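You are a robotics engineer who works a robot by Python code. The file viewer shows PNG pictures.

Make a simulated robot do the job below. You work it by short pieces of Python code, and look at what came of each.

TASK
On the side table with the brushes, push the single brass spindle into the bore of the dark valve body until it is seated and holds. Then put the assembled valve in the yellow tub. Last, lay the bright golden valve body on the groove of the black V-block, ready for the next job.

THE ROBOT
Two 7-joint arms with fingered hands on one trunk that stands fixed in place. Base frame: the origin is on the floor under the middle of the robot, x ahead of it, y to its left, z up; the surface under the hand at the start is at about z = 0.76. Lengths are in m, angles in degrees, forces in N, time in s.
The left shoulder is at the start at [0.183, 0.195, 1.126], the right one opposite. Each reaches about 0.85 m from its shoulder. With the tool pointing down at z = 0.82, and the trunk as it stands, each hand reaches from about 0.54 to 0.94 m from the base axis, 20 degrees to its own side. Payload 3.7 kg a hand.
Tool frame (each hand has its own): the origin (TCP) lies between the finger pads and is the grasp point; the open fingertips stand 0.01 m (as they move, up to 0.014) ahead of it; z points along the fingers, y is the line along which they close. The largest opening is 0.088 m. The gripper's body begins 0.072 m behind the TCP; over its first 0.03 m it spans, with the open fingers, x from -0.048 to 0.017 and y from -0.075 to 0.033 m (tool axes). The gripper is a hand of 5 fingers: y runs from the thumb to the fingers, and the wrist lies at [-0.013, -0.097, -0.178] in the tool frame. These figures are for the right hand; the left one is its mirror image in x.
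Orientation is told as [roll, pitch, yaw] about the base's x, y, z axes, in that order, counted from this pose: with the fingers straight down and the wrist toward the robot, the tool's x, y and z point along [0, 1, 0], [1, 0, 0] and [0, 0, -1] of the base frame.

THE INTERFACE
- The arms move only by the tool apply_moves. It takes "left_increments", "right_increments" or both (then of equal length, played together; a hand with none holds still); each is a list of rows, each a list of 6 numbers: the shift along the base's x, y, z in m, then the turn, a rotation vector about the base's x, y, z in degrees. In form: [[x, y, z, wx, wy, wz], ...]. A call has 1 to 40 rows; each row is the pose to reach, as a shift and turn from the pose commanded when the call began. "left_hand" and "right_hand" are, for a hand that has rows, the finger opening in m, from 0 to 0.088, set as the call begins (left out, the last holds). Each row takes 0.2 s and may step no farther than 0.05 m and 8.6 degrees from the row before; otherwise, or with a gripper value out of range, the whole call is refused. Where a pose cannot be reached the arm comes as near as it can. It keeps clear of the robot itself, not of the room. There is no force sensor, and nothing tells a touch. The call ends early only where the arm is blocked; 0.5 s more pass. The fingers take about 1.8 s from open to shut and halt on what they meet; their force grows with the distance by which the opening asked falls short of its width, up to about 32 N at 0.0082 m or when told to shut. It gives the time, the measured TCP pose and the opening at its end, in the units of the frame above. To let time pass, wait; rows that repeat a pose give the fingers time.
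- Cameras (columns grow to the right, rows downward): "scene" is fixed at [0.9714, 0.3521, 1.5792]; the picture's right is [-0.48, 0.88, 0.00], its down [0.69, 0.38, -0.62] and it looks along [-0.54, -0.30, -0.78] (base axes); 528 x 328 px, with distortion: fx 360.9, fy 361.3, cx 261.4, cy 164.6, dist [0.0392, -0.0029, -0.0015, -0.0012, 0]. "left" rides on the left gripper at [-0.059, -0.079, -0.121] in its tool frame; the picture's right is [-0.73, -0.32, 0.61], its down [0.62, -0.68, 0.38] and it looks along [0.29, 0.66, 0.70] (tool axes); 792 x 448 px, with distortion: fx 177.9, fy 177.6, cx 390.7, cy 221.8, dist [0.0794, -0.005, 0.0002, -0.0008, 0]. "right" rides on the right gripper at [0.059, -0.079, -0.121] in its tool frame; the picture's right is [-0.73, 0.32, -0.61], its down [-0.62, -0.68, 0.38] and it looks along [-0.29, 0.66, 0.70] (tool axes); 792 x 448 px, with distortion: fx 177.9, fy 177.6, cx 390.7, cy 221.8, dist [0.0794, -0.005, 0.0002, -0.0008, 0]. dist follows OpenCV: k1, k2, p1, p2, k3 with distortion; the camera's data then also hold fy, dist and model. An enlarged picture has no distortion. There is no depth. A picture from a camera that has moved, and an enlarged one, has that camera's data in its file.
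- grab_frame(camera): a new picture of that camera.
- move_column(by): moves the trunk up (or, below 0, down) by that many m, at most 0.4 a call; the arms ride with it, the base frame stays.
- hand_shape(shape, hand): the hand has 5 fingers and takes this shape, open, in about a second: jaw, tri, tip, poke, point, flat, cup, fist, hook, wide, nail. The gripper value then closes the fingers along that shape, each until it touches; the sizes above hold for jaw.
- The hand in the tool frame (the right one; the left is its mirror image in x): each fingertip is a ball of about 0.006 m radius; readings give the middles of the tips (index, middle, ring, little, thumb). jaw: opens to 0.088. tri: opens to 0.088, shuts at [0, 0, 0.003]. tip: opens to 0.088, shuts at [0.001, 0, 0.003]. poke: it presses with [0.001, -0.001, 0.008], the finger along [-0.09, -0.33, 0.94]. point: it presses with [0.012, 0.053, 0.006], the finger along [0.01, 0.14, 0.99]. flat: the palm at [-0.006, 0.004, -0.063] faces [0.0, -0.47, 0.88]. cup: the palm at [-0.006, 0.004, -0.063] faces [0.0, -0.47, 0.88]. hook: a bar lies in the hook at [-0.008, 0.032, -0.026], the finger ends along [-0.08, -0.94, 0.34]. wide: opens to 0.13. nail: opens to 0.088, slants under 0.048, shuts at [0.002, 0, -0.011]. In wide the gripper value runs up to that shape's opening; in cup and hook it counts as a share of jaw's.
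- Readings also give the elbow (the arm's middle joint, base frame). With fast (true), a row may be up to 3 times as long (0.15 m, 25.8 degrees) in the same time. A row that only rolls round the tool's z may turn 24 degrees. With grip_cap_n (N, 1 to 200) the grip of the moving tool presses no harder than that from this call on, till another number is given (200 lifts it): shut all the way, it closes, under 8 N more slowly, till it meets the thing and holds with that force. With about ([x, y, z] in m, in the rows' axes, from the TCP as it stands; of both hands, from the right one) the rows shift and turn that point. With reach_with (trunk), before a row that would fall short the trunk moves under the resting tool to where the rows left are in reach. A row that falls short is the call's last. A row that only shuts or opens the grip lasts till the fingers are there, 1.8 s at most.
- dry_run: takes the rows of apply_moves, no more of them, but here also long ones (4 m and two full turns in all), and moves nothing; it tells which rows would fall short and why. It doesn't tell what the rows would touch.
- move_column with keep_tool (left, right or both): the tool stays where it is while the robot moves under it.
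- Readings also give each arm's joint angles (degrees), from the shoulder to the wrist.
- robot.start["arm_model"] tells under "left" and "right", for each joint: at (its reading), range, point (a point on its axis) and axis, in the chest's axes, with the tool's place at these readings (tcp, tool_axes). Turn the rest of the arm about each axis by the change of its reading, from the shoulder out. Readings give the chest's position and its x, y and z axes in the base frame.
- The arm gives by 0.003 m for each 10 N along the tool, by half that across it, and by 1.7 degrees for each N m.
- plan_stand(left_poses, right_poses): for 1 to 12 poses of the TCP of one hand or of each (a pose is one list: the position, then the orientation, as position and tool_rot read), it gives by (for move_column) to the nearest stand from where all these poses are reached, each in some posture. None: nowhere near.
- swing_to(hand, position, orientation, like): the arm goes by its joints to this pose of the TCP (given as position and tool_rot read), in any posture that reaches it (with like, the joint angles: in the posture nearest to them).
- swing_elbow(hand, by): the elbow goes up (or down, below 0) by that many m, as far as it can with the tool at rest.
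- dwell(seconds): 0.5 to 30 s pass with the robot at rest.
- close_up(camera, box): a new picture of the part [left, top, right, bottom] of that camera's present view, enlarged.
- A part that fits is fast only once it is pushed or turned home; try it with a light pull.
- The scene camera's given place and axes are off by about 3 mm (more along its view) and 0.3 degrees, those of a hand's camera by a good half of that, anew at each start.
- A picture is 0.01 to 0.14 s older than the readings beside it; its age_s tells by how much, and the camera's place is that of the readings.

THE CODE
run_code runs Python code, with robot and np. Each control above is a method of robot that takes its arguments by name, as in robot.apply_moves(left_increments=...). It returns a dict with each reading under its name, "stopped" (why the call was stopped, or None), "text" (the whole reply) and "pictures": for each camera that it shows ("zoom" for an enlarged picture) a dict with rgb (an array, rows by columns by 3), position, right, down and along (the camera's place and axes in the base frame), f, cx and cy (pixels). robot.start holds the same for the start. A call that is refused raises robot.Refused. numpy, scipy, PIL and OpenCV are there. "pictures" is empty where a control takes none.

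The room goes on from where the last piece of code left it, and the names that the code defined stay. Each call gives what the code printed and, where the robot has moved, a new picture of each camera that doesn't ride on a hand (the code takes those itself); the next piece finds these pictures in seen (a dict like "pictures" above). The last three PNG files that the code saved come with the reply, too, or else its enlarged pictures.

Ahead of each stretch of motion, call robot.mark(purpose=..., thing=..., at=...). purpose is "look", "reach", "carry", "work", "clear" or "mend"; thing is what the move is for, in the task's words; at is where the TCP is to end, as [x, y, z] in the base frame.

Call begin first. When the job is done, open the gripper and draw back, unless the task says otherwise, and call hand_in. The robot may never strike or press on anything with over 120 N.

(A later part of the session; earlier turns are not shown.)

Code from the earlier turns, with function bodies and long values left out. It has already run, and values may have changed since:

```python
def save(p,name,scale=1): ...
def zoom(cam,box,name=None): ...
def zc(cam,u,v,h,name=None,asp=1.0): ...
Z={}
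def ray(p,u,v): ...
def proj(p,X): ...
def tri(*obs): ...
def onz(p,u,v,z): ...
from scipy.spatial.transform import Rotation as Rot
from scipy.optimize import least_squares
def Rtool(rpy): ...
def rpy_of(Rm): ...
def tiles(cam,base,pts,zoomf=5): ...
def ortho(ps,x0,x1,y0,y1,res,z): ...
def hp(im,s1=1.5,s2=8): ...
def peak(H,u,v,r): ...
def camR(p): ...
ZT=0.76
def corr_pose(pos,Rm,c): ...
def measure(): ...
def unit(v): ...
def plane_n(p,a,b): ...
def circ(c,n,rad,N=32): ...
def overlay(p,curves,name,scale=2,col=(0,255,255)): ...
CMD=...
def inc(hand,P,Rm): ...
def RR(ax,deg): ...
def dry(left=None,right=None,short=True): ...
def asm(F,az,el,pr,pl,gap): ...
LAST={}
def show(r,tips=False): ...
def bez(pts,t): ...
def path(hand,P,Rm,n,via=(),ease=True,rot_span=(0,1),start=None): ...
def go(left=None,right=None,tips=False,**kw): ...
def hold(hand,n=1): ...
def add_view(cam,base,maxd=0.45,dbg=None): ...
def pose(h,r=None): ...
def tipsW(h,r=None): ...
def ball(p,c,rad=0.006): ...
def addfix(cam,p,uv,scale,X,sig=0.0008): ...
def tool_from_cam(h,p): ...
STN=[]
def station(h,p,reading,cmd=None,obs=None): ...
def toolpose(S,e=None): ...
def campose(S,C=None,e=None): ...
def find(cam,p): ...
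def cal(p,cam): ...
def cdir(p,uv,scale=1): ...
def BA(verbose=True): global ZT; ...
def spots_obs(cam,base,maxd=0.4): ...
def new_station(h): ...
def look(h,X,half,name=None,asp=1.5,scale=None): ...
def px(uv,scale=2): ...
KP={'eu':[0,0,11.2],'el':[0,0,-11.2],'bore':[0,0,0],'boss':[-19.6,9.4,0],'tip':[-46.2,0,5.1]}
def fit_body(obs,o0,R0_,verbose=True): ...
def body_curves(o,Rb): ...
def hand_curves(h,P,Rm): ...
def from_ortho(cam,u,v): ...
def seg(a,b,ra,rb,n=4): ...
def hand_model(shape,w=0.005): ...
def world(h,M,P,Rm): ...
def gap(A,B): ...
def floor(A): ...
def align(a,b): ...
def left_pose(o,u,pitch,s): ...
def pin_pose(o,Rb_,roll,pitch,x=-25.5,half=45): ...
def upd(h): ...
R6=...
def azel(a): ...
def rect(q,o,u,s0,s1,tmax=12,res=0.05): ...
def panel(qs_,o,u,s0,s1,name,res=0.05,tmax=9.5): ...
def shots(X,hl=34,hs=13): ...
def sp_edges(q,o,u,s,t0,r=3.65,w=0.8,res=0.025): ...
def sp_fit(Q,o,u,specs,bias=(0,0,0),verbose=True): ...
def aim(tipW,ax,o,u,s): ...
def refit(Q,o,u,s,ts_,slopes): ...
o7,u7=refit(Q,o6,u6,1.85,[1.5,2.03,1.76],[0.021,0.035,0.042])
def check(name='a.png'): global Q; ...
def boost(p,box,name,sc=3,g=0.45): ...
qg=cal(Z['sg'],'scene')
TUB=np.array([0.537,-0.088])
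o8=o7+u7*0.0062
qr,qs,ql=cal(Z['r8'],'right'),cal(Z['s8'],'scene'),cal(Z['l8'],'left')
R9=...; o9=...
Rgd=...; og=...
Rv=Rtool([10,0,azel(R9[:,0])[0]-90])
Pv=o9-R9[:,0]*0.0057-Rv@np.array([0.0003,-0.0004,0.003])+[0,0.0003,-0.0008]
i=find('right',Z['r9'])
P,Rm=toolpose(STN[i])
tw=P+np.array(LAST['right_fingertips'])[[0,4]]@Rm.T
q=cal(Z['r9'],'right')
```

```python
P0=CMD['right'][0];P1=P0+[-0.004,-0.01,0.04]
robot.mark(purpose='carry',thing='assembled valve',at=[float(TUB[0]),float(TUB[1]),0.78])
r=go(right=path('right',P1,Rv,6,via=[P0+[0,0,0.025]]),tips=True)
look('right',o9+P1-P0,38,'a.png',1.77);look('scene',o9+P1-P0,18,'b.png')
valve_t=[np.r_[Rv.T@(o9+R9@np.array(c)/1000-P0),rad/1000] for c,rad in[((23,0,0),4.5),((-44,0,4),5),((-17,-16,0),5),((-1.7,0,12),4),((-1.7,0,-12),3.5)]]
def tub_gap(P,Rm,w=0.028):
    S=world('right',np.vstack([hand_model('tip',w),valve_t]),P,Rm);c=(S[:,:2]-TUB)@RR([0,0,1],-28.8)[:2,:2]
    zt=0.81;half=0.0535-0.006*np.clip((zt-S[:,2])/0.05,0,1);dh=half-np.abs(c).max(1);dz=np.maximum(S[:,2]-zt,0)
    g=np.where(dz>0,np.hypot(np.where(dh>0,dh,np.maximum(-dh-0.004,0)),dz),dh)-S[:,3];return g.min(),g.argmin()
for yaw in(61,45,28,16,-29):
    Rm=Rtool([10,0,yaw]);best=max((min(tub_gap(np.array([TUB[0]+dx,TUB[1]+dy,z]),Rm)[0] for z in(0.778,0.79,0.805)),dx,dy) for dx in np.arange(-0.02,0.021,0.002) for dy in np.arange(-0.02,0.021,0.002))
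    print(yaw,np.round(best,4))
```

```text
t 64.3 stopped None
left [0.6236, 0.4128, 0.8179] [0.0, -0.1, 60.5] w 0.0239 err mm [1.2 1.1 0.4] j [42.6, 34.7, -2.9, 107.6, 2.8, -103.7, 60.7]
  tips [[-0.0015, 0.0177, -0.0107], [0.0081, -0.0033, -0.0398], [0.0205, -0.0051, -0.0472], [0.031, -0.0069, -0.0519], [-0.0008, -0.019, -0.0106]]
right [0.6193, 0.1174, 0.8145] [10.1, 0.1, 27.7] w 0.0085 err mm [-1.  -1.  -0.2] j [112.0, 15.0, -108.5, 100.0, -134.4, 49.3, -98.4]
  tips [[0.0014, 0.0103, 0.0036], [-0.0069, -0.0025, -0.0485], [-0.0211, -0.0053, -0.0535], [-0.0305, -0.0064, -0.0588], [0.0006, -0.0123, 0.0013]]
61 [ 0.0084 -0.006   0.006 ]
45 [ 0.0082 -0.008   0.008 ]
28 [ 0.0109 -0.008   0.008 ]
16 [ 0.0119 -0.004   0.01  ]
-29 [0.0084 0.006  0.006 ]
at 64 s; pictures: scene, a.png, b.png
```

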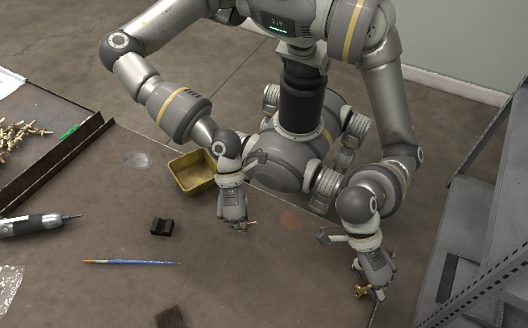

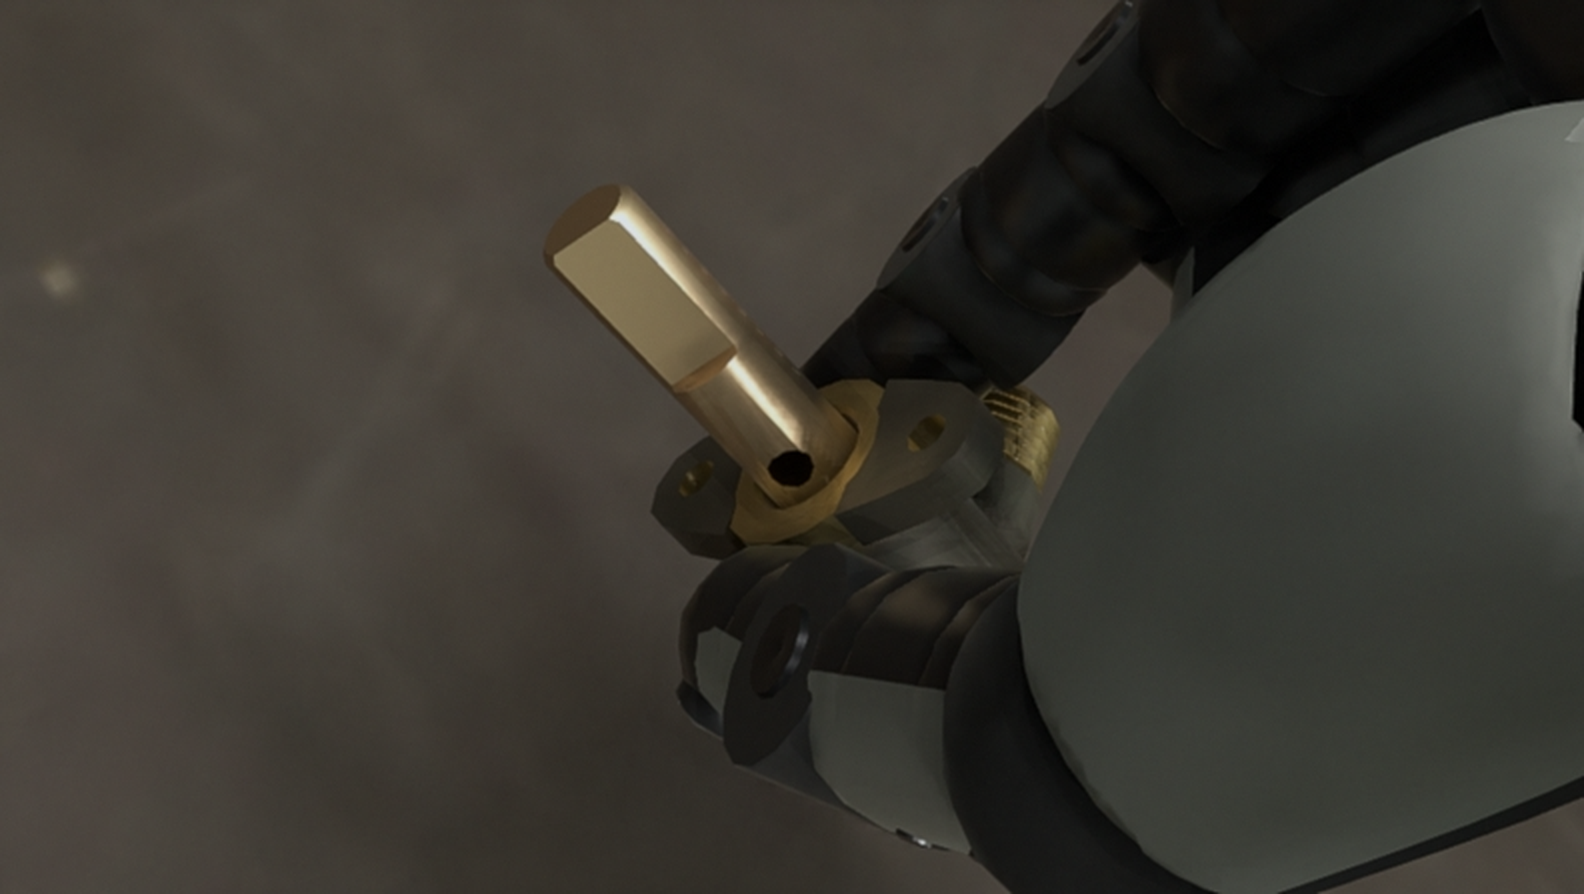

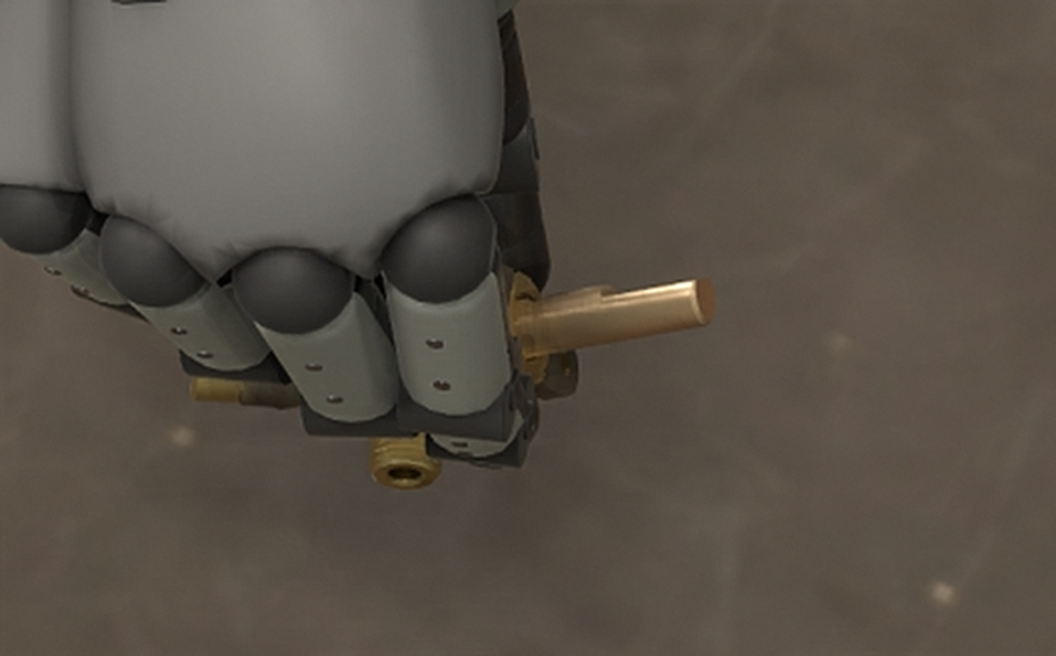

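```python
Rtb=Rtool([10,0,22]);Ptb=np.array([TUB[0]-0.006,TUB[1]+0.009,0.7795])
Dp=RR([0,1,0],0);vt0=valve_t
valve_t=[np.r_[RR([0,1,0],10)@(v[:3]-[0,0,0.003])+[0,0,0.003],v[3]] for v in vt0];print(np.array(valve_t)*1000)
P0=CMD['right'][0];Pa=Ptb+[0,0,0.036]
pr=path('right',Pa,Rtb,13,via=[P0+[-0.012,-0.035,0.05],Ptb+[0.004,0.01,0.125]])
def out_gap(P,Rm):
    S=world('right',np.vstack([hand_model('tip',0.012),valve_t]),P,Rm);c=np.abs((S[:,:2]-TUB)@RR([0,0,1],-28.8)[:2,:2]).max(1)
    return round((np.hypot(np.maximum(np.abs(c-0.0555)-0.002,0),np.maximum(S[:,2]-0.81,0))-S[:,3]).min()*1000)
print([out_gap(*w) for w in pr]);dry(right=pr+[(Ptb,Rtb)])
if min(out_gap(*w) for w in pr)>=8:
    r=go(right=pr,tips=True)
    look('right',Pa,80,'a.png',1.77);look('scene',[*TUB,0.8],36,'b.png')
```

```text
[[ 27.3606  -0.5371  -6.6105   4.5   ]
 [-37.6638  -0.6213  10.0275   5.    ]
 [-10.8295  15.457    5.2934   5.    ]
 [  0.1775  -0.7777 -10.4981   4.    ]
 [  7.5001  -0.3     12.3525   3.5   ]]
[123, 121, 110, 92, 70, 50, 38, 38, 37, 35, 33, 31, 24]
every row is in reach
t 67.3 stopped None
left [0.6236, 0.4128, 0.8181] [0.0, -0.1, 60.5] w 0.0239 err mm [1.2 1.1 0.6] j [42.5, 34.7, -2.9, 107.5, 2.8, -103.6, 60.7]
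  tips [[-0.0015, 0.0177, -0.0107], [0.0081, -0.0033, -0.0398], [0.0205, -0.0051, -0.0472], [0.031, -0.0069, -0.0519], [-0.0008, -0.019, -0.0106]]
right [0.5304, -0.079, 0.8176] [10.2, 0.2, 22.1] w 0.0084 err mm [-0.6  0.   2.1] j [112.2, 52.2, -114.7, 133.4, -149.2, 51.7, -95.1]
  tips [[0.0014, 0.0103, 0.0036], [-0.0069, -0.0025, -0.0485], [-0.0211, -0.0053, -0.0535], [-0.0305, -0.0064, -0.0588], [0.0006, -0.0123, 0.0013]]
at 67 s; pictures: scene, a.png, b.png
```

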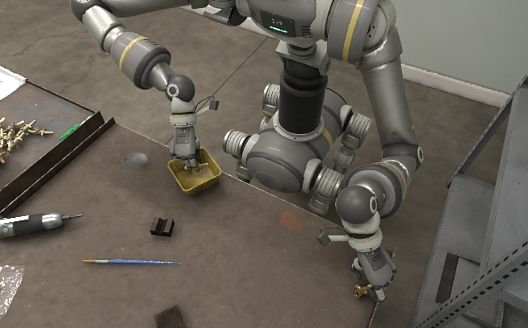

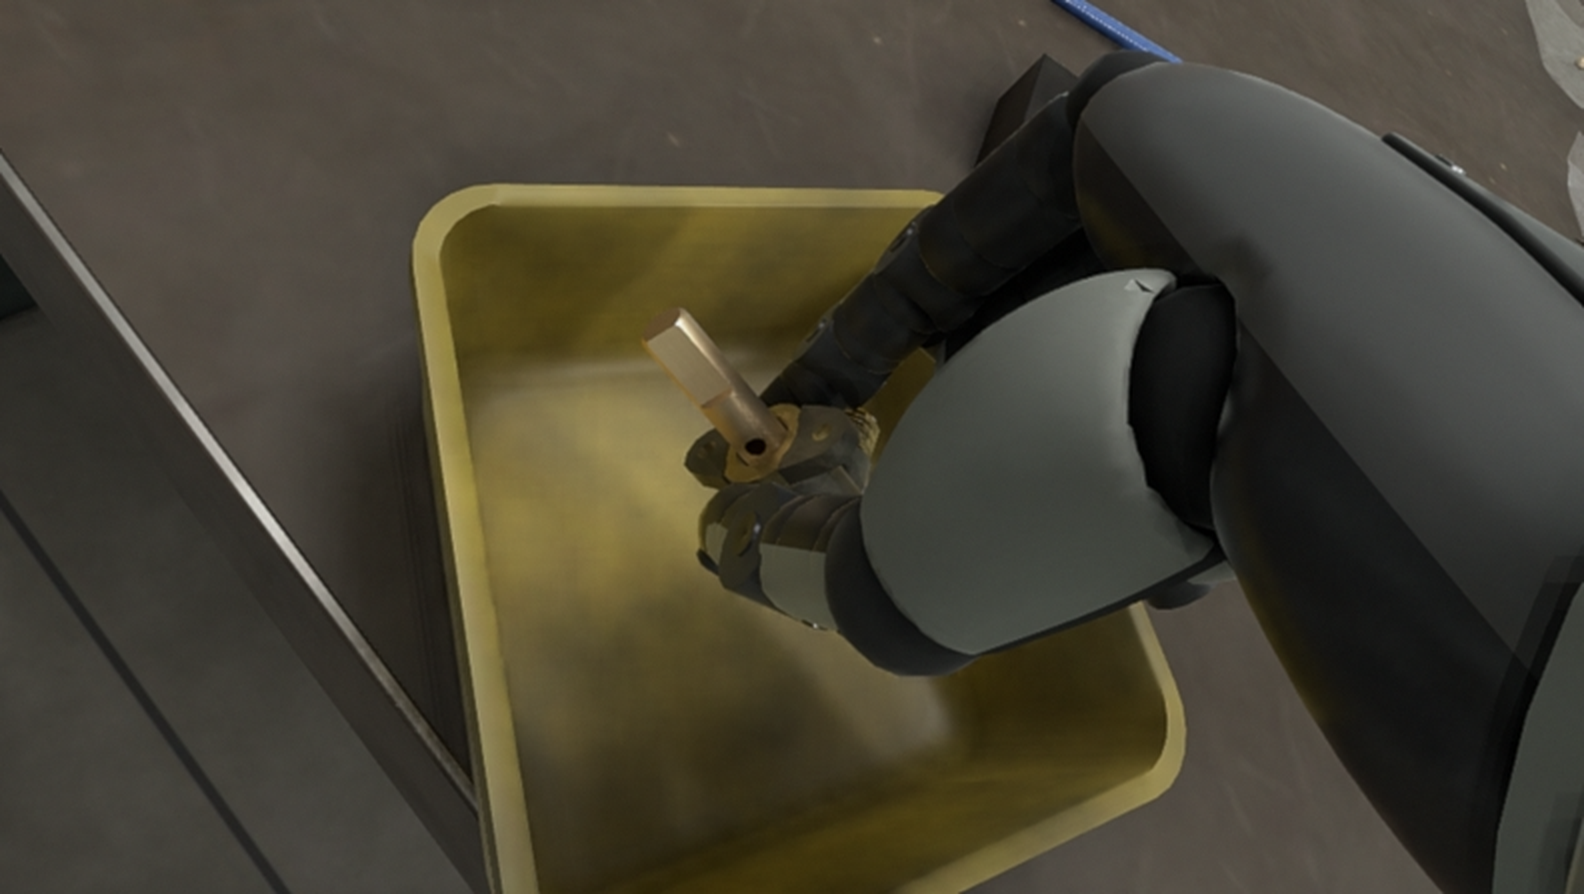

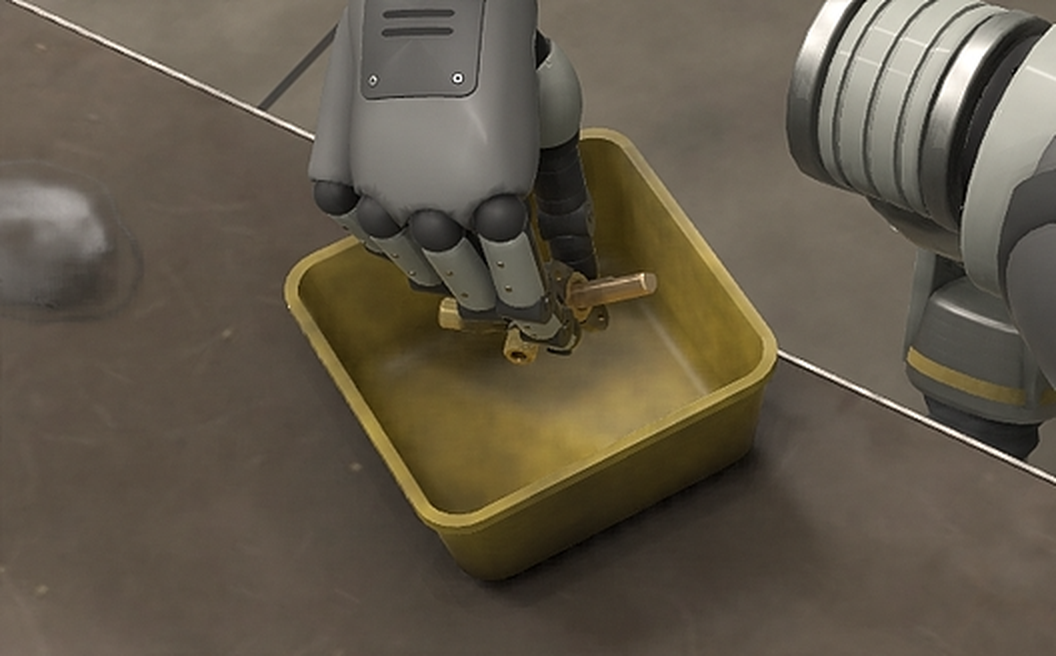

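```python
Ptb[2]=0.7775
r=go(right=path('right',Ptb,Rtb,7,via=[Ptb+[0,0,0.012]]),tips=True)
robot.mark(purpose='clear',thing='assembled valve',at=[float(x) for x in Ptb])
r=go(right=hold('right',1),right_hand=0.026,tips=True)
look('right',Ptb,60,'a.png',1.77);look('scene',[*TUB,0.8],36,'b.png');
```

```text
t 69.1 stopped None
left [0.6236, 0.4129, 0.8181] [0.0, -0.1, 60.5] w 0.0239 err mm [1.2 1.2 0.6] j [42.5, 34.7, -2.9, 107.6, 2.8, -103.6, 60.7]
  tips [[-0.0015, 0.0177, -0.0107], [0.0081, -0.0033, -0.0398], [0.0205, -0.0051, -0.0472], [0.031, -0.0069, -0.0519], [-0.0008, -0.019, -0.0106]]
right [0.5297, -0.0787, 0.7777] [10.2, 0.1, 22.1] w 0.0084 err mm [-1.3  0.3  0.2] j [107.0, 50.6, -116.2, 129.5, -156.1, 49.5, -92.7]
  tips [[0.0009, 0.0091, 0.0036], [-0.0069, -0.0025, -0.0485], [-0.0211, -0.0053, -0.0535], [-0.0305, -0.0064, -0.0588], [0.0006, -0.0123, 0.0013]]
t 70.8 stopped None
left [0.6236, 0.4128, 0.818] [0.0, -0.1, 60.5] w 0.0239 err mm [1.2 1.1 0.5] j [42.5, 34.7, -2.9, 107.6, 2.8, -103.6, 60.7]
  tips [[-0.0015, 0.0177, -0.0107], [0.0081, -0.0033, -0.0398], [0.0205, -0.0051, -0.0472], [0.031, -0.0069, -0.0519], [-0.0008, -0.019, -0.0106]]
right [0.5296, -0.0787, 0.7774] [10.2, 0.2, 22.1] w 0.0257 err mm [-1.4  0.3 -0.1] j [107.0, 50.6, -116.2, 129.5, -156.1, 49.5, -92.7]
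  tips [[0.0, 0.0191, 0.0043], [-0.0075, -0.0021, -0.0426], [-0.0213, -0.0065, -0.0474], [-0.0296, -0.0062, -0.0529], [-0.0002, -0.0202, 0.0012]]
at 71 s; pictures: scene, a.png, b.png
```

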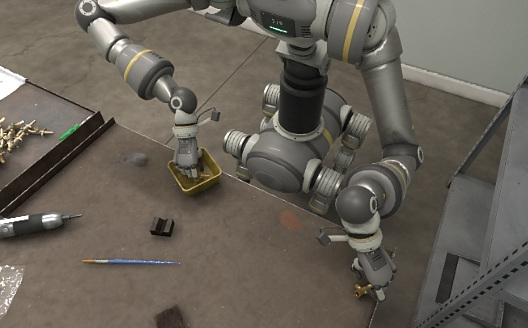

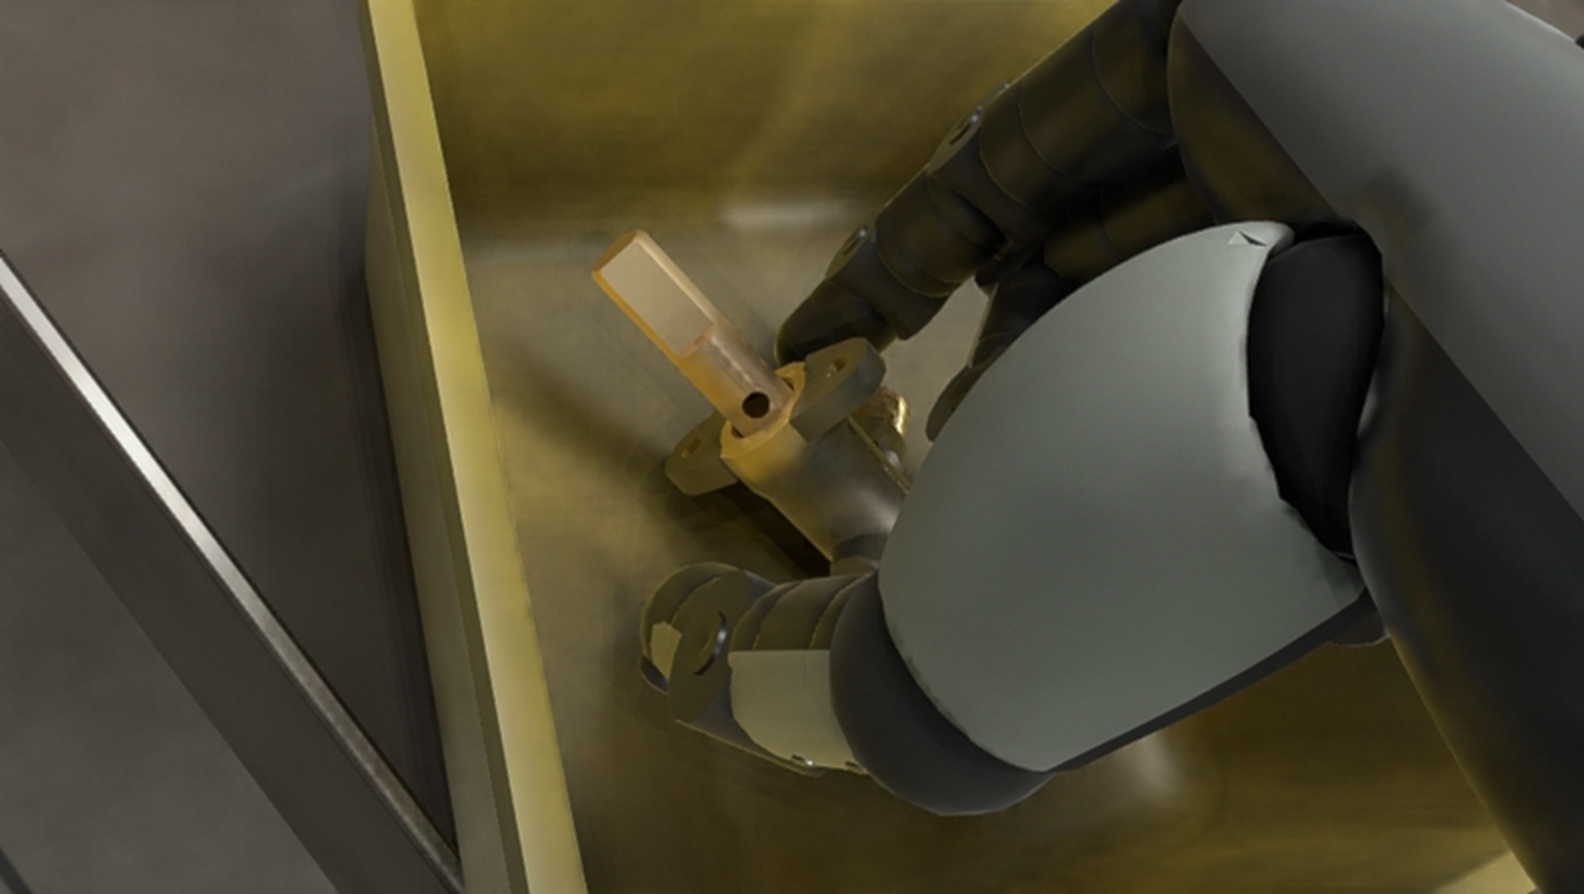

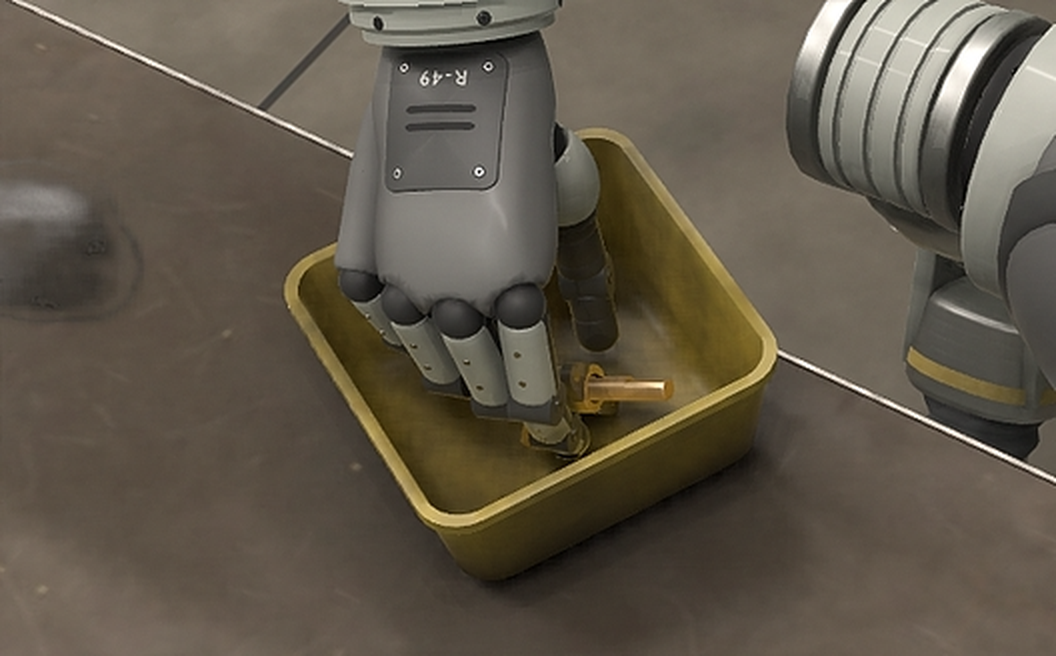

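```python
from scipy.optimize import minimize
def cyl(a,b,ra,rb,n=8,N=36):
    a,b=np.array(a,float),np.array(b,float);return np.vstack([circ(a*(1-t)+b*t,b-a,ra*(1-t)+rb*t,N)[:-1] for t in np.linspace(0,1,n)])
def body_pts(boss=True):
    P=[cyl((0,0,0),(-5.5,0,0),7.3,7.3,4),cyl((-7.5,0,0),(-26.5,0,0),6.6,6.3,20),cyl((-26.5,0,0),(-31,0,0),6.3,4.8,4),cyl((-31,0,0),(-37,0,0),4.8,4.7,7),cyl((-37,0,0),(-46.2,0,5.1),4.6,4.3,8),cyl((-17.3,-6,0),(-17.3,-18,0),4.8,4.3,25)]
    if boss: P.append(cyl((-19.8,6,0),(-19.8,9.4,0),3.3,3.1,3))
    for sg in(1,-1): P.append(np.array([[x,y*w,sg*z] for x in(0,-3.6) for y in(-1,1) for z,w in[(6,5.3),(9,4.7),(12,3.8),(14,2.3),(14.8,0.8)]]))
    return np.vstack(P)
COM=np.array([-17.5,-1.3,0.3])
def Rrp(roll,pit,yw): return RR([0,0,1],yw)@RR([0,1,0],-pit)@RR([1,0,0],-roll)  # roll>0: port up, pit>0: flange up
def height(P,roll,pit,yw,y,xend):
    W=(P-COM)@Rrp(roll,pit,yw).T+[COM[0],y,0]
    h=np.where((W[:,0]<xend)&(W[:,0]>xend-36.7)&(np.abs(W[:,1])<23.8),np.minimum(np.abs(W[:,1])-10.9,0),-23.5)
    return (h-W[:,2]).max()
for boss in(True,False):
    P=body_pts(boss)
    print('boss',boss)
    for roll in range(-20,101,10):
        best=None
        for x0 in([5,0,0],[0,5,2],[8,-5,-2]):
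            s=minimize(lambda x:height(P,roll,x[0],x[1],x[2],-6.0),x0,method='Nelder-Mead',options=dict(xatol=0.02,fatol=0.002,initial_simplex=np.vstack([x0,x0+np.eye(3)*[3,3,1]])))
            if best is None or s.fun<best.fun: best=s
        print(roll,round(best.fun,2),best.x.round(1))
```

```text
boss True
-20 8.76 [ 37.7 -12.4  -5.1]
-10 6.8 [33.5 -7.4 -3.8]
0 4.51 [21.2 19.1  4.3]
10 3.04 [-1.8 10.8 -0.6]
20 1.97 [-1.2 13.6 -2.2]
30 1.36 [-4.3  5.5 -3.2]
40 1.41 [-4.4  5.7 -2.9]
50 1.54 [-4.5  5.8 -2.7]
60 1.67 [-6.2  8.  -2.5]
70 1.97 [-6.9  8.  -1.8]
80 2.35 [-8.1  4.4 -0.8]
90 2.46 [-8.7 -0.   0.3]
100 2.25 [-8.1 -4.4  1.4]
boss False
-20 8.76 [ 37.7 -12.4  -5.1]
-10 6.8 [33.5 -7.4 -3.8]
0 4.51 [21.2 19.1  4.3]
10 2.42 [3.5 2.3 2.5]
20 0.86 [4.6 3.4 0.8]
30 -0.39 [ 4.5  3.3 -0.5]
40 -0.74 [ 1.3 -0.  -0.8]
50 -0.61 [ 1.3  0.  -0.6]
60 -0.53 [ 1.3  0.  -0.4]
70 -0.48 [ 1.3 -0.  -0.2]
80 -0.42 [1.  0.3 0. ]
90 -0.37 [0.5 0.8 0.2]
100 -0.38 [0.1 1.1 0.3]
at 71 s; pictures: none, as the robot has not moved
```

```python
ug=Rgd[:,0]
Rgl=Rtool([0,0,azel(ug)[0]+90]);Rgl=RR(Rgl[:,1],-8)@Rgl;Rgl=RR(-ug,-14)@Rgl
print(Rgl,rpy_of(Rgl))
offL=np.array([0.0003,0.0008,0.0005])
Pgl=og-ug*0.0056-Rgl@np.array([-0.0003,-0.0004,0.003])-offL+[0,0,-0.0003];print(Pgl)
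Pr=CMD['right'][0];Pret=np.array([0.54,-0.22,0.92])
pr=path('right',Pret,Rtool([5,0,15]),13,via=[Pr+[0,0,0.07],Pr+[0,0,0.17]],rot_span=(0.4,1))
pl=path('left',Pgl+[0,0,0.03],Rgl,7);pl+=path('left',Pgl,Rgl,6,start=pl[-1])
valve_t=[np.array([0,0,0,0.001])];print([out_gap(*w) for w in pr])
S=world('left',hand_model('tip',0.026),Pgl,Rgl);print('lip gap',(np.hypot(S[:,1]-0.452,np.maximum(S[:,2]-0.7794,0))-S[:,3]).min(),floor(S))
dry(pl,pr)
robot.mark(purpose='reach',thing='bright golden valve body',at=[float(x) for x in Pgl])
r=robot.hand_shape(shape='tip',hand='left');show(r)
r=go(pl,pr,True,left_hand=0.026,grip_cap_n=20)
upd('left');BA(False);Z['lg']=look('left',og,34,None,1.77);i=find('left',Z['lg'])
P,Rm=toolpose(STN[i]);tw=P+np.array(LAST['left_fingertips'])[[0,4]]@Rm.T;print('tips in body',(tw-og)@Rgd*1000,(P-CMD['left'][0])*1000,(tw[:,2]-ZT)*1000)
q=cal(Z['lg'],'left');overlay(q,body_curves(og,Rgd)+[ball(q,c) for c in tw],'a.png');look('scene',[*TUB,0.78],26,'b.png');
```

```text
[[-0.8732  0.4278  0.2334]
 [ 0.4659  0.8733  0.1425]
 [-0.1429  0.2332 -0.9619]] [ -8.4501 -13.4833  63.9038]
[0.6222 0.4106 0.7747]
[14, 22, 28, 36, 51, 67, 80, 90, 99, 104, 106, 108, 110]
lip gap 0.015631535604174043 (1, 31)
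every row is in reach
t 71.7 stopped None
left [0.6236, 0.4128, 0.818] [0.0, -0.1, 60.5] w 0.0781 err mm [1.2 1.1 0.5] j [42.5, 34.7, -2.9, 107.6, 2.8, -103.6, 60.7]
right [0.5297, -0.0787, 0.7774] [10.2, 0.2, 22.1] w 0.0258 err mm [-1.3  0.3 -0.1] j [107.0, 50.6, -116.2, 129.5, -156.1, 49.5, -92.7]
t 75.0 stopped None
left [0.6237, 0.4106, 0.7753] [-8.7, -13.5, 63.9] w 0.0253 err mm [1.5 0.  0.6] j [31.4, 32.7, -5.5, 110.0, -12.4, -87.5, 74.7]
  tips [[-0.0008, 0.0193, 0.0031], [0.007, -0.0043, -0.0391], [0.0202, -0.0062, -0.046], [0.031, -0.0069, -0.0519], [-0.0004, -0.0201, 0.0035]]
right [0.538, -0.2211, 0.9205] [5.0, 0.1, 14.7] w 0.0258 err mm [-2.  -1.1  0.5] j [132.1, 79.5, -113.3, 138.8, -121.1, 54.8, -123.9]
  tips [[0.0, 0.0191, 0.0043], [-0.0069, -0.0023, -0.0393], [-0.0213, -0.0065, -0.0474], [-0.0307, -0.0075, -0.0527], [-0.0002, -0.0202, 0.0012]]
left 4 spots
tips in body [[ -4.7949  18.8107  -1.7801]
 [ -5.241  -20.4363   1.7067]] [ 0.1416 -0.0707  0.9022] [17.8169  8.2   ]
at 75 s; pictures: scene, a.png, b.png
```

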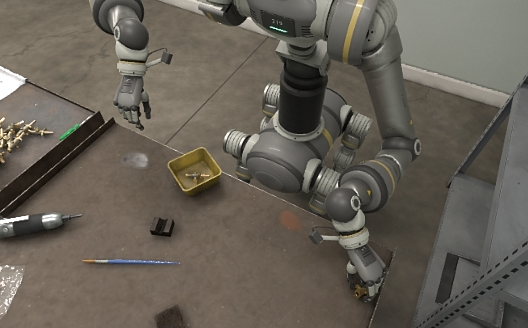

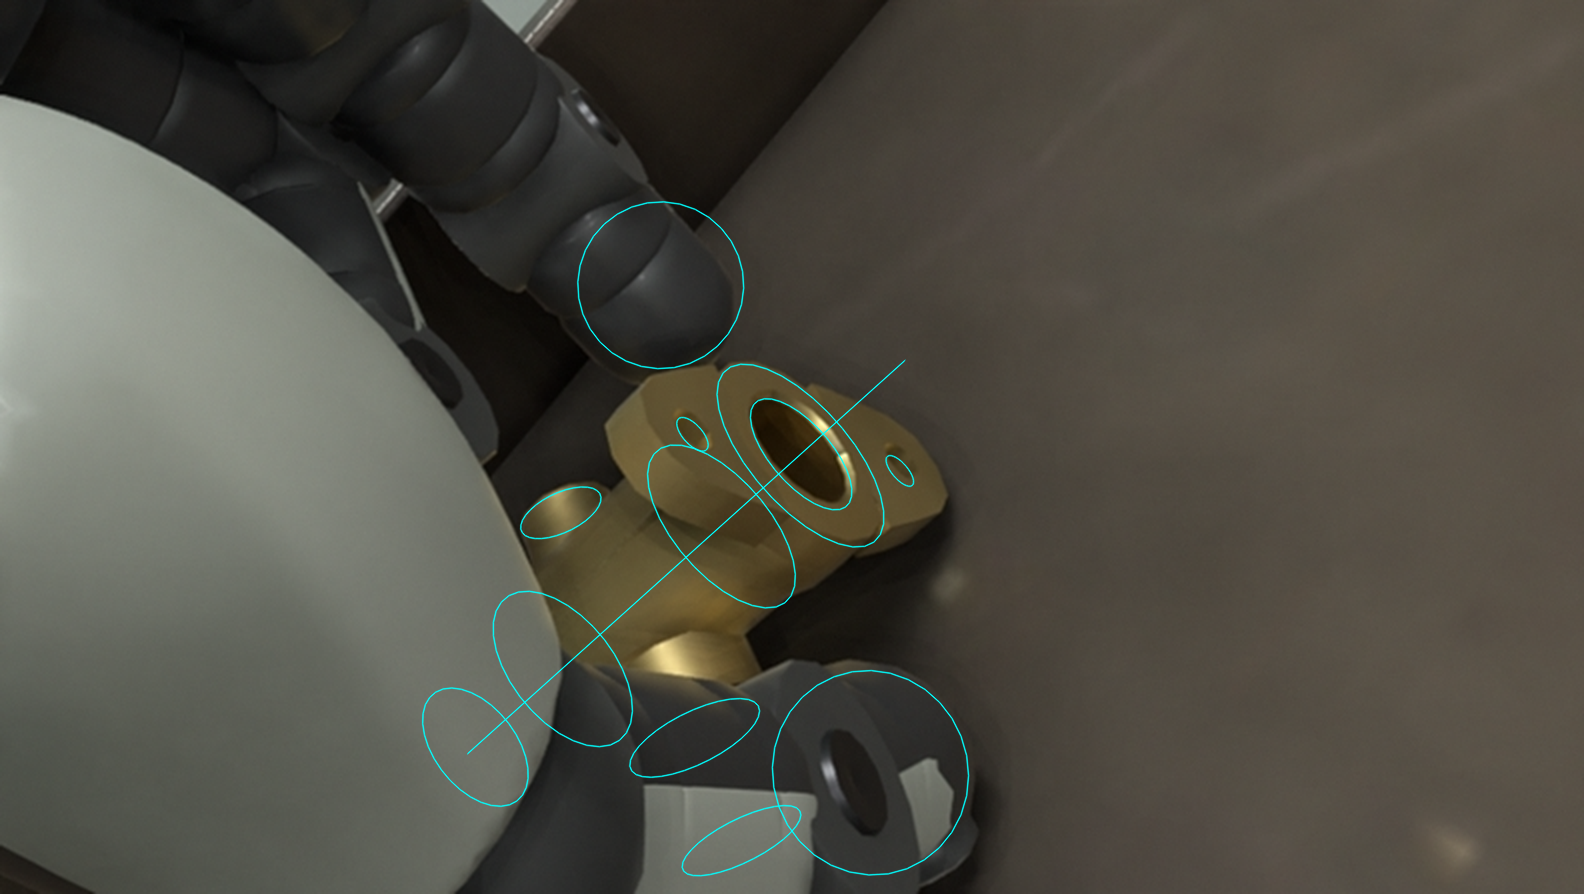

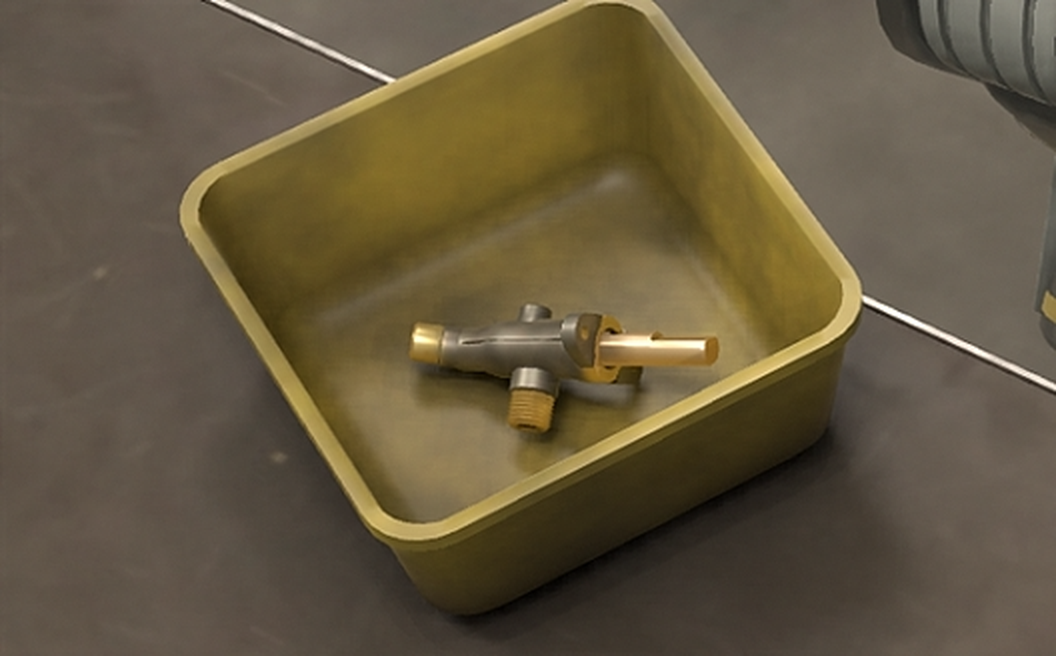

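```python
r=go(left=hold('left',5),left_hand=0.0,grip_cap_n=7,tips=True)
look('left',og,34,'a.png',1.77)
if 0.005<r['left_grip_width']<0.016:
    P0=CMD['left'][0];P1=P0+[0.002,-0.012,0.04]
    robot.mark(purpose='carry',thing='bright golden valve body',at=[0.690,-0.077,0.795])
    r=go(left=path('left',P1,Rgl,6,via=[P0+[0,0,0.025]]),tips=True)
    Z['lg2']=look('left',og+P1-P0,34,'b.png',1.77);Z['sg2']=look('scene',og+P1-P0-ug*0.01,15,'c.png')
```

```text
t 77.1 stopped None
left [0.6236, 0.4107, 0.7753] [-8.7, -13.5, 63.9] w 0.0106 err mm [1.4 0.1 0.6] j [31.4, 32.7, -5.4, 110.0, -12.4, -87.5, 74.7]
  tips [[-0.001, 0.0111, 0.003], [0.0082, -0.0033, -0.0484], [0.0205, -0.006, -0.0529], [0.0299, -0.0073, -0.0565], [-0.0002, -0.01, 0.0022]]
right [0.5387, -0.2201, 0.9208] [4.9, 0.1, 14.7] w 0.0258 err mm [-1.3 -0.1  0.8] j [132.1, 79.5, -113.2, 139.0, -121.2, 54.9, -123.7]
  tips [[0.0, 0.0191, 0.0043], [-0.0069, -0.0023, -0.0393], [-0.0213, -0.0065, -0.0474], [-0.0307, -0.0075, -0.0527], [-0.0002, -0.0202, 0.0012]]
t 78.7 stopped None
left [0.6238, 0.3977, 0.8157] [-8.7, -13.5, 63.9] w 0.0106 err mm [-0.4 -0.9  1. ] j [34.8, 33.4, -6.0, 114.7, -11.1, -94.6, 72.4]
  tips [[-0.001, 0.0111, 0.003], [0.0064, -0.003, -0.0489], [0.0216, -0.0055, -0.0549], [0.0319, -0.0044, -0.0595], [-0.0008, -0.0103, 0.0019]]
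right [0.5387, -0.22, 0.9208] [4.9, 0.1, 14.7] w 0.0258 err mm [-1.3  0.   0.8] j [132.2, 79.5, -113.2, 139.0, -121.2, 55.0, -123.7]
  tips [[0.0, 0.0191, 0.0043], [-0.0069, -0.0023, -0.0393], [-0.0213, -0.0065, -0.0474], [-0.0307, -0.0075, -0.0527], [-0.0002, -0.0202, 0.0012]]
at 79 s; pictures: scene, a.png, b.png, c.png
```

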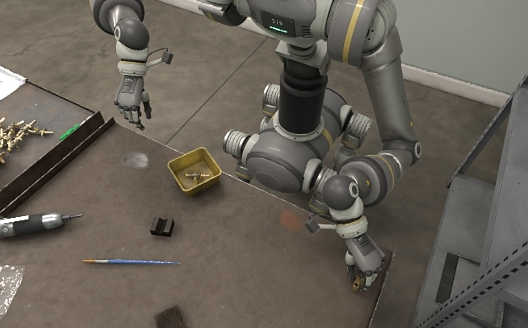

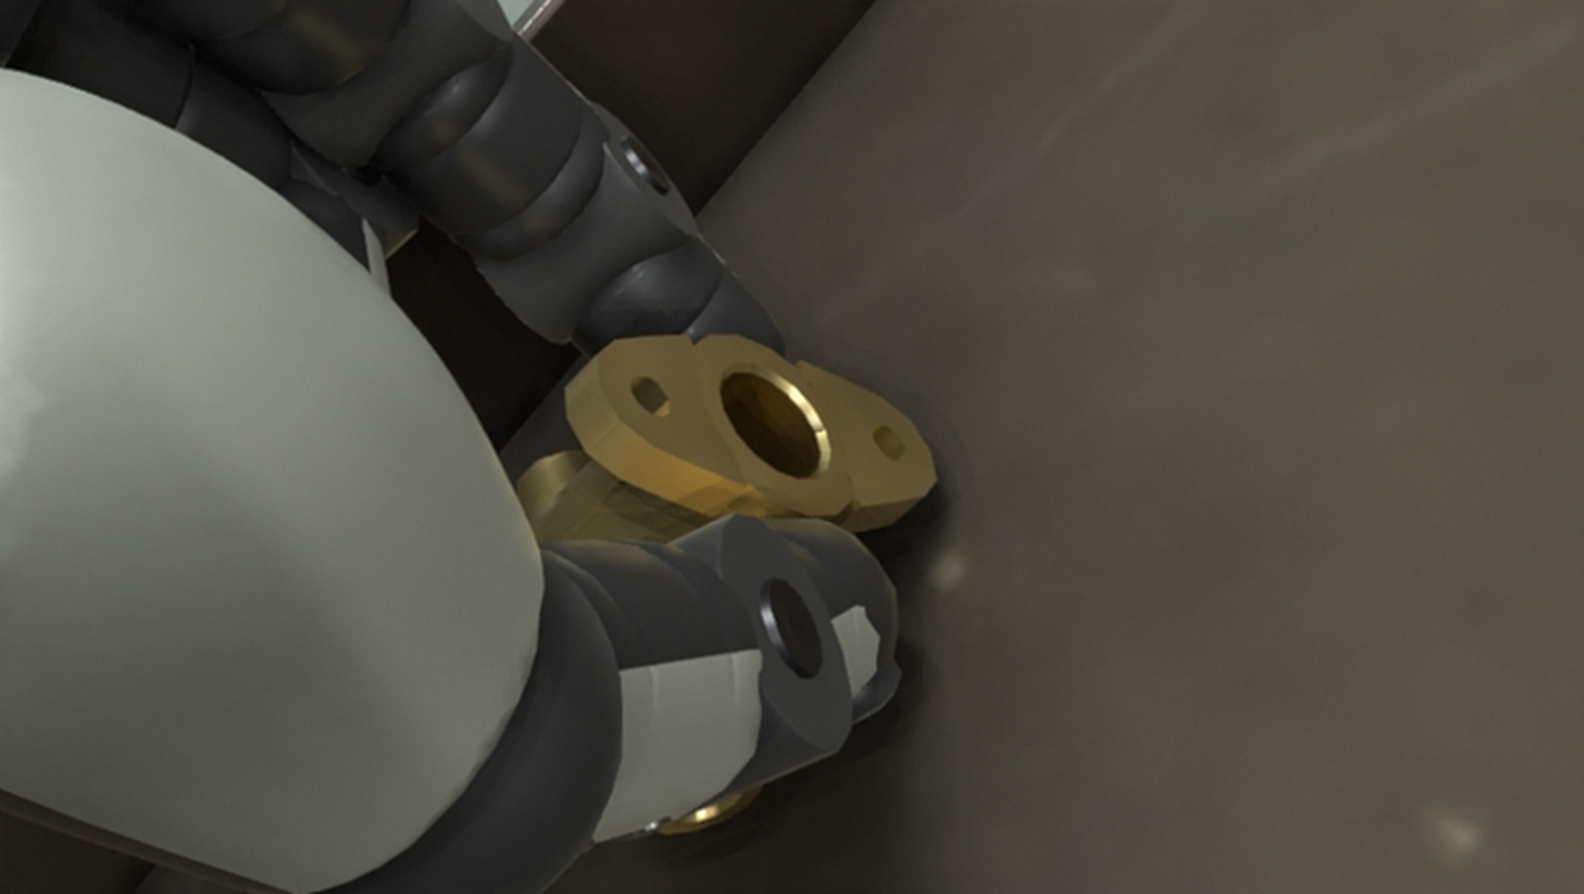

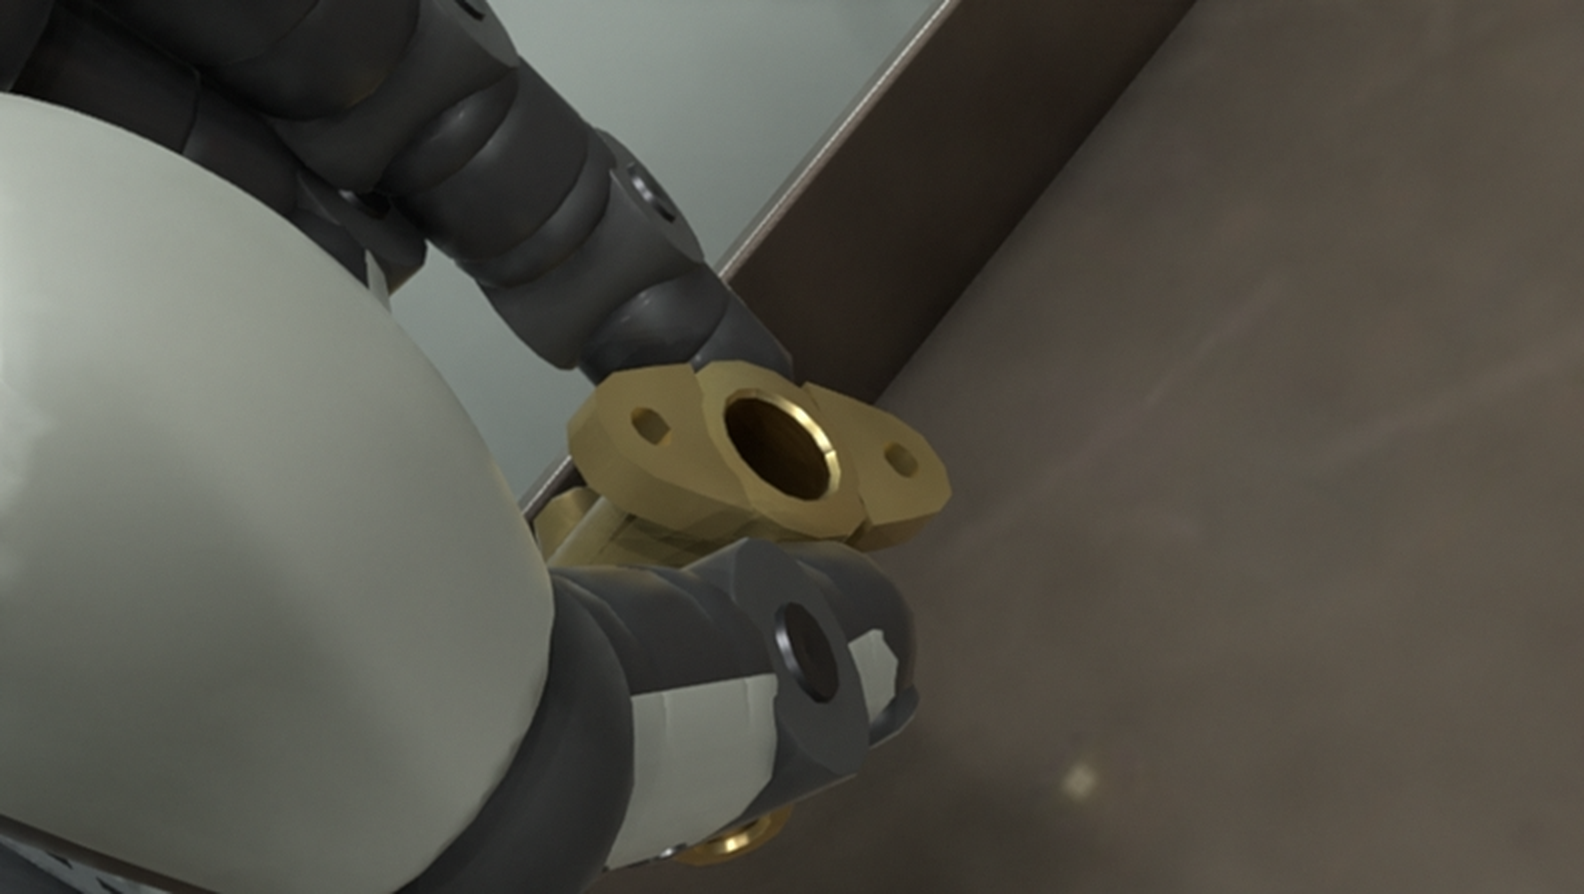

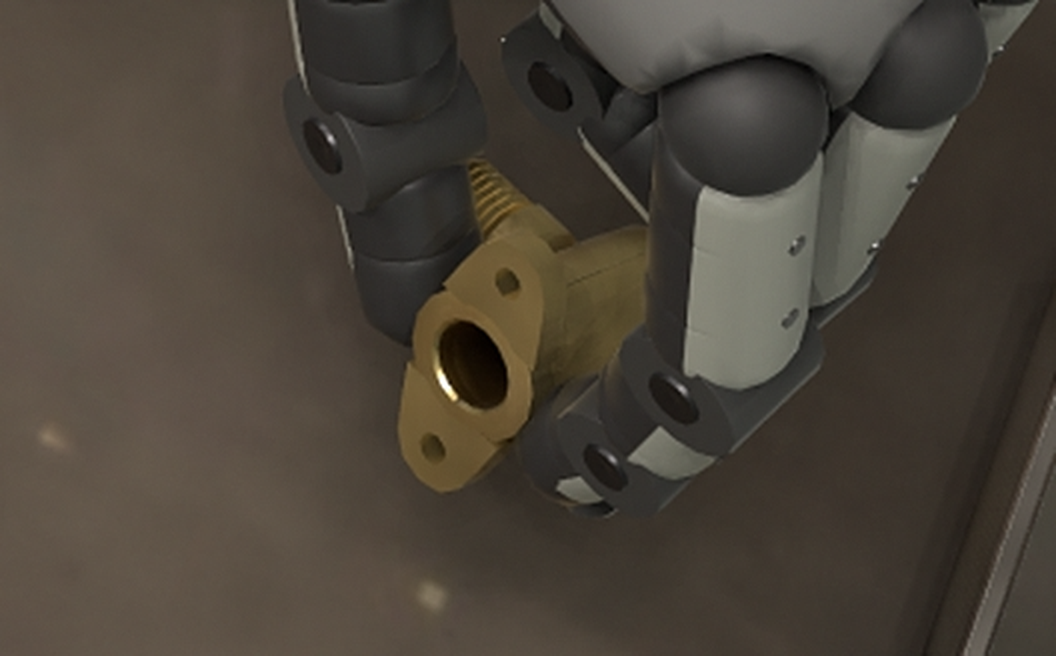

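```python
upd('left');BA(False);i=find('left',Z['lg2']);P,Rm=toolpose(STN[i])
ql,qs=cal(Z['lg2'],'left'),cal(Z['sg2'],'scene')
def fit_body2(obs,lines,o0,R0_):
    def f(x):
        Rr=Rot.from_rotvec(x[3:]).as_matrix()@R0_;o=o0+x[:3]
        r=[(proj(q,o+Rr@np.array(KP[k])/1000)-np.array(px(uv,s)))*((o0-q['position'])@q['along'])/q['f']*1000 for q,k,uv,s in obs]
        for q,a,b,pts in lines:
            n=plane_n(q,px(a),px(b));r.append([(o+Rr@np.array(c)/1000-q['position'])@n*1000 for c in pts])
        return np.concatenate(r)
    sol=least_squares(f,np.zeros(6),x_scale=1e-3);print('res',sol.fun.round(2));return o0+sol.x[:3],Rot.from_rotvec(sol.x[3:]).as_matrix()@R0_
oh,Rh=fit_body2([(ql,'eu',(650,426),2),(ql,'el',(901,460),2),(ql,'bore',(783,444),2),(qs,'eu',(508,282),2),(qs,'el',(432,447),2),(qs,'bore',(470,363),2),(ql,'port',(727,828),2)],[(qs,(568,284),(645,255),[(-9,0,6.7),(-22,0,6.4)])],og+[0.002,-0.012,0.042],Rgd)
print(oh,Rh,azel(Rh[:,0]))
oT,RT=Rm.T@(oh-P),Rm.T@Rh;print('in tool',oT*1000,RT)
tw=P+np.array(LAST['left_fingertips'])[[0,4]]@Rm.T;print('tips in body',(tw-oh)@Rh*1000)
overlay(ql,body_curves(oh,Rh),'a.png');overlay(qs,body_curves(oh,Rh),'b.png',3)
s,r=cal(Z['s_v'],'scene'),cal(Z['r_v'],'right')
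VP={n:tri((s,a[0]/2,a[1]/2),(r,*b))[0] for n,a,b in [('c1',(650,423),(311,79)),('c2',(722,180),(262,245)),('c3',(385,143),(515,326)),('c4',(303,386),(549,169)),('g1',(492,441),(416,152)),('g2',(569,203),(376,308))]};print(VP)
```

```text
left 5 spots
res [-0.17 -0.02  0.05 -0.06 -0.19 -0.06 -0.11 -0.11 -0.12  0.25 -0.14  0.27
 -0.17  0.29  0.03 -0.06]
[0.6291 0.3967 0.8164] [[ 0.7659  0.4442 -0.4649]
 [-0.5095  0.8603 -0.0174]
 [ 0.3923  0.2502  0.8852]] (np.float64(-33.63), np.float64(23.1))
in tool [-5.6304  1.4012 -0.1512] [[-0.9632 -0.023   0.2679]
 [-0.0262  0.9996 -0.0085]
 [-0.2676 -0.0152 -0.9634]]
tips in body [[ -5.5571   9.5411  -1.8774]
 [ -4.8952 -11.8387  -0.583 ]]
{'c1': array([ 0.7132, -0.0415,  0.7829]), 'c2': array([ 0.679 , -0.056 ,  0.7826]), 'c3': array([ 0.697 , -0.0994,  0.7831]), 'c4': array([ 0.7313, -0.0852,  0.7828]), 'g1': array([ 0.7221, -0.0637,  0.772 ]), 'g2': array([ 0.6883, -0.0776,  0.7721])}
at 79 s; pictures: a.png, b.png
```

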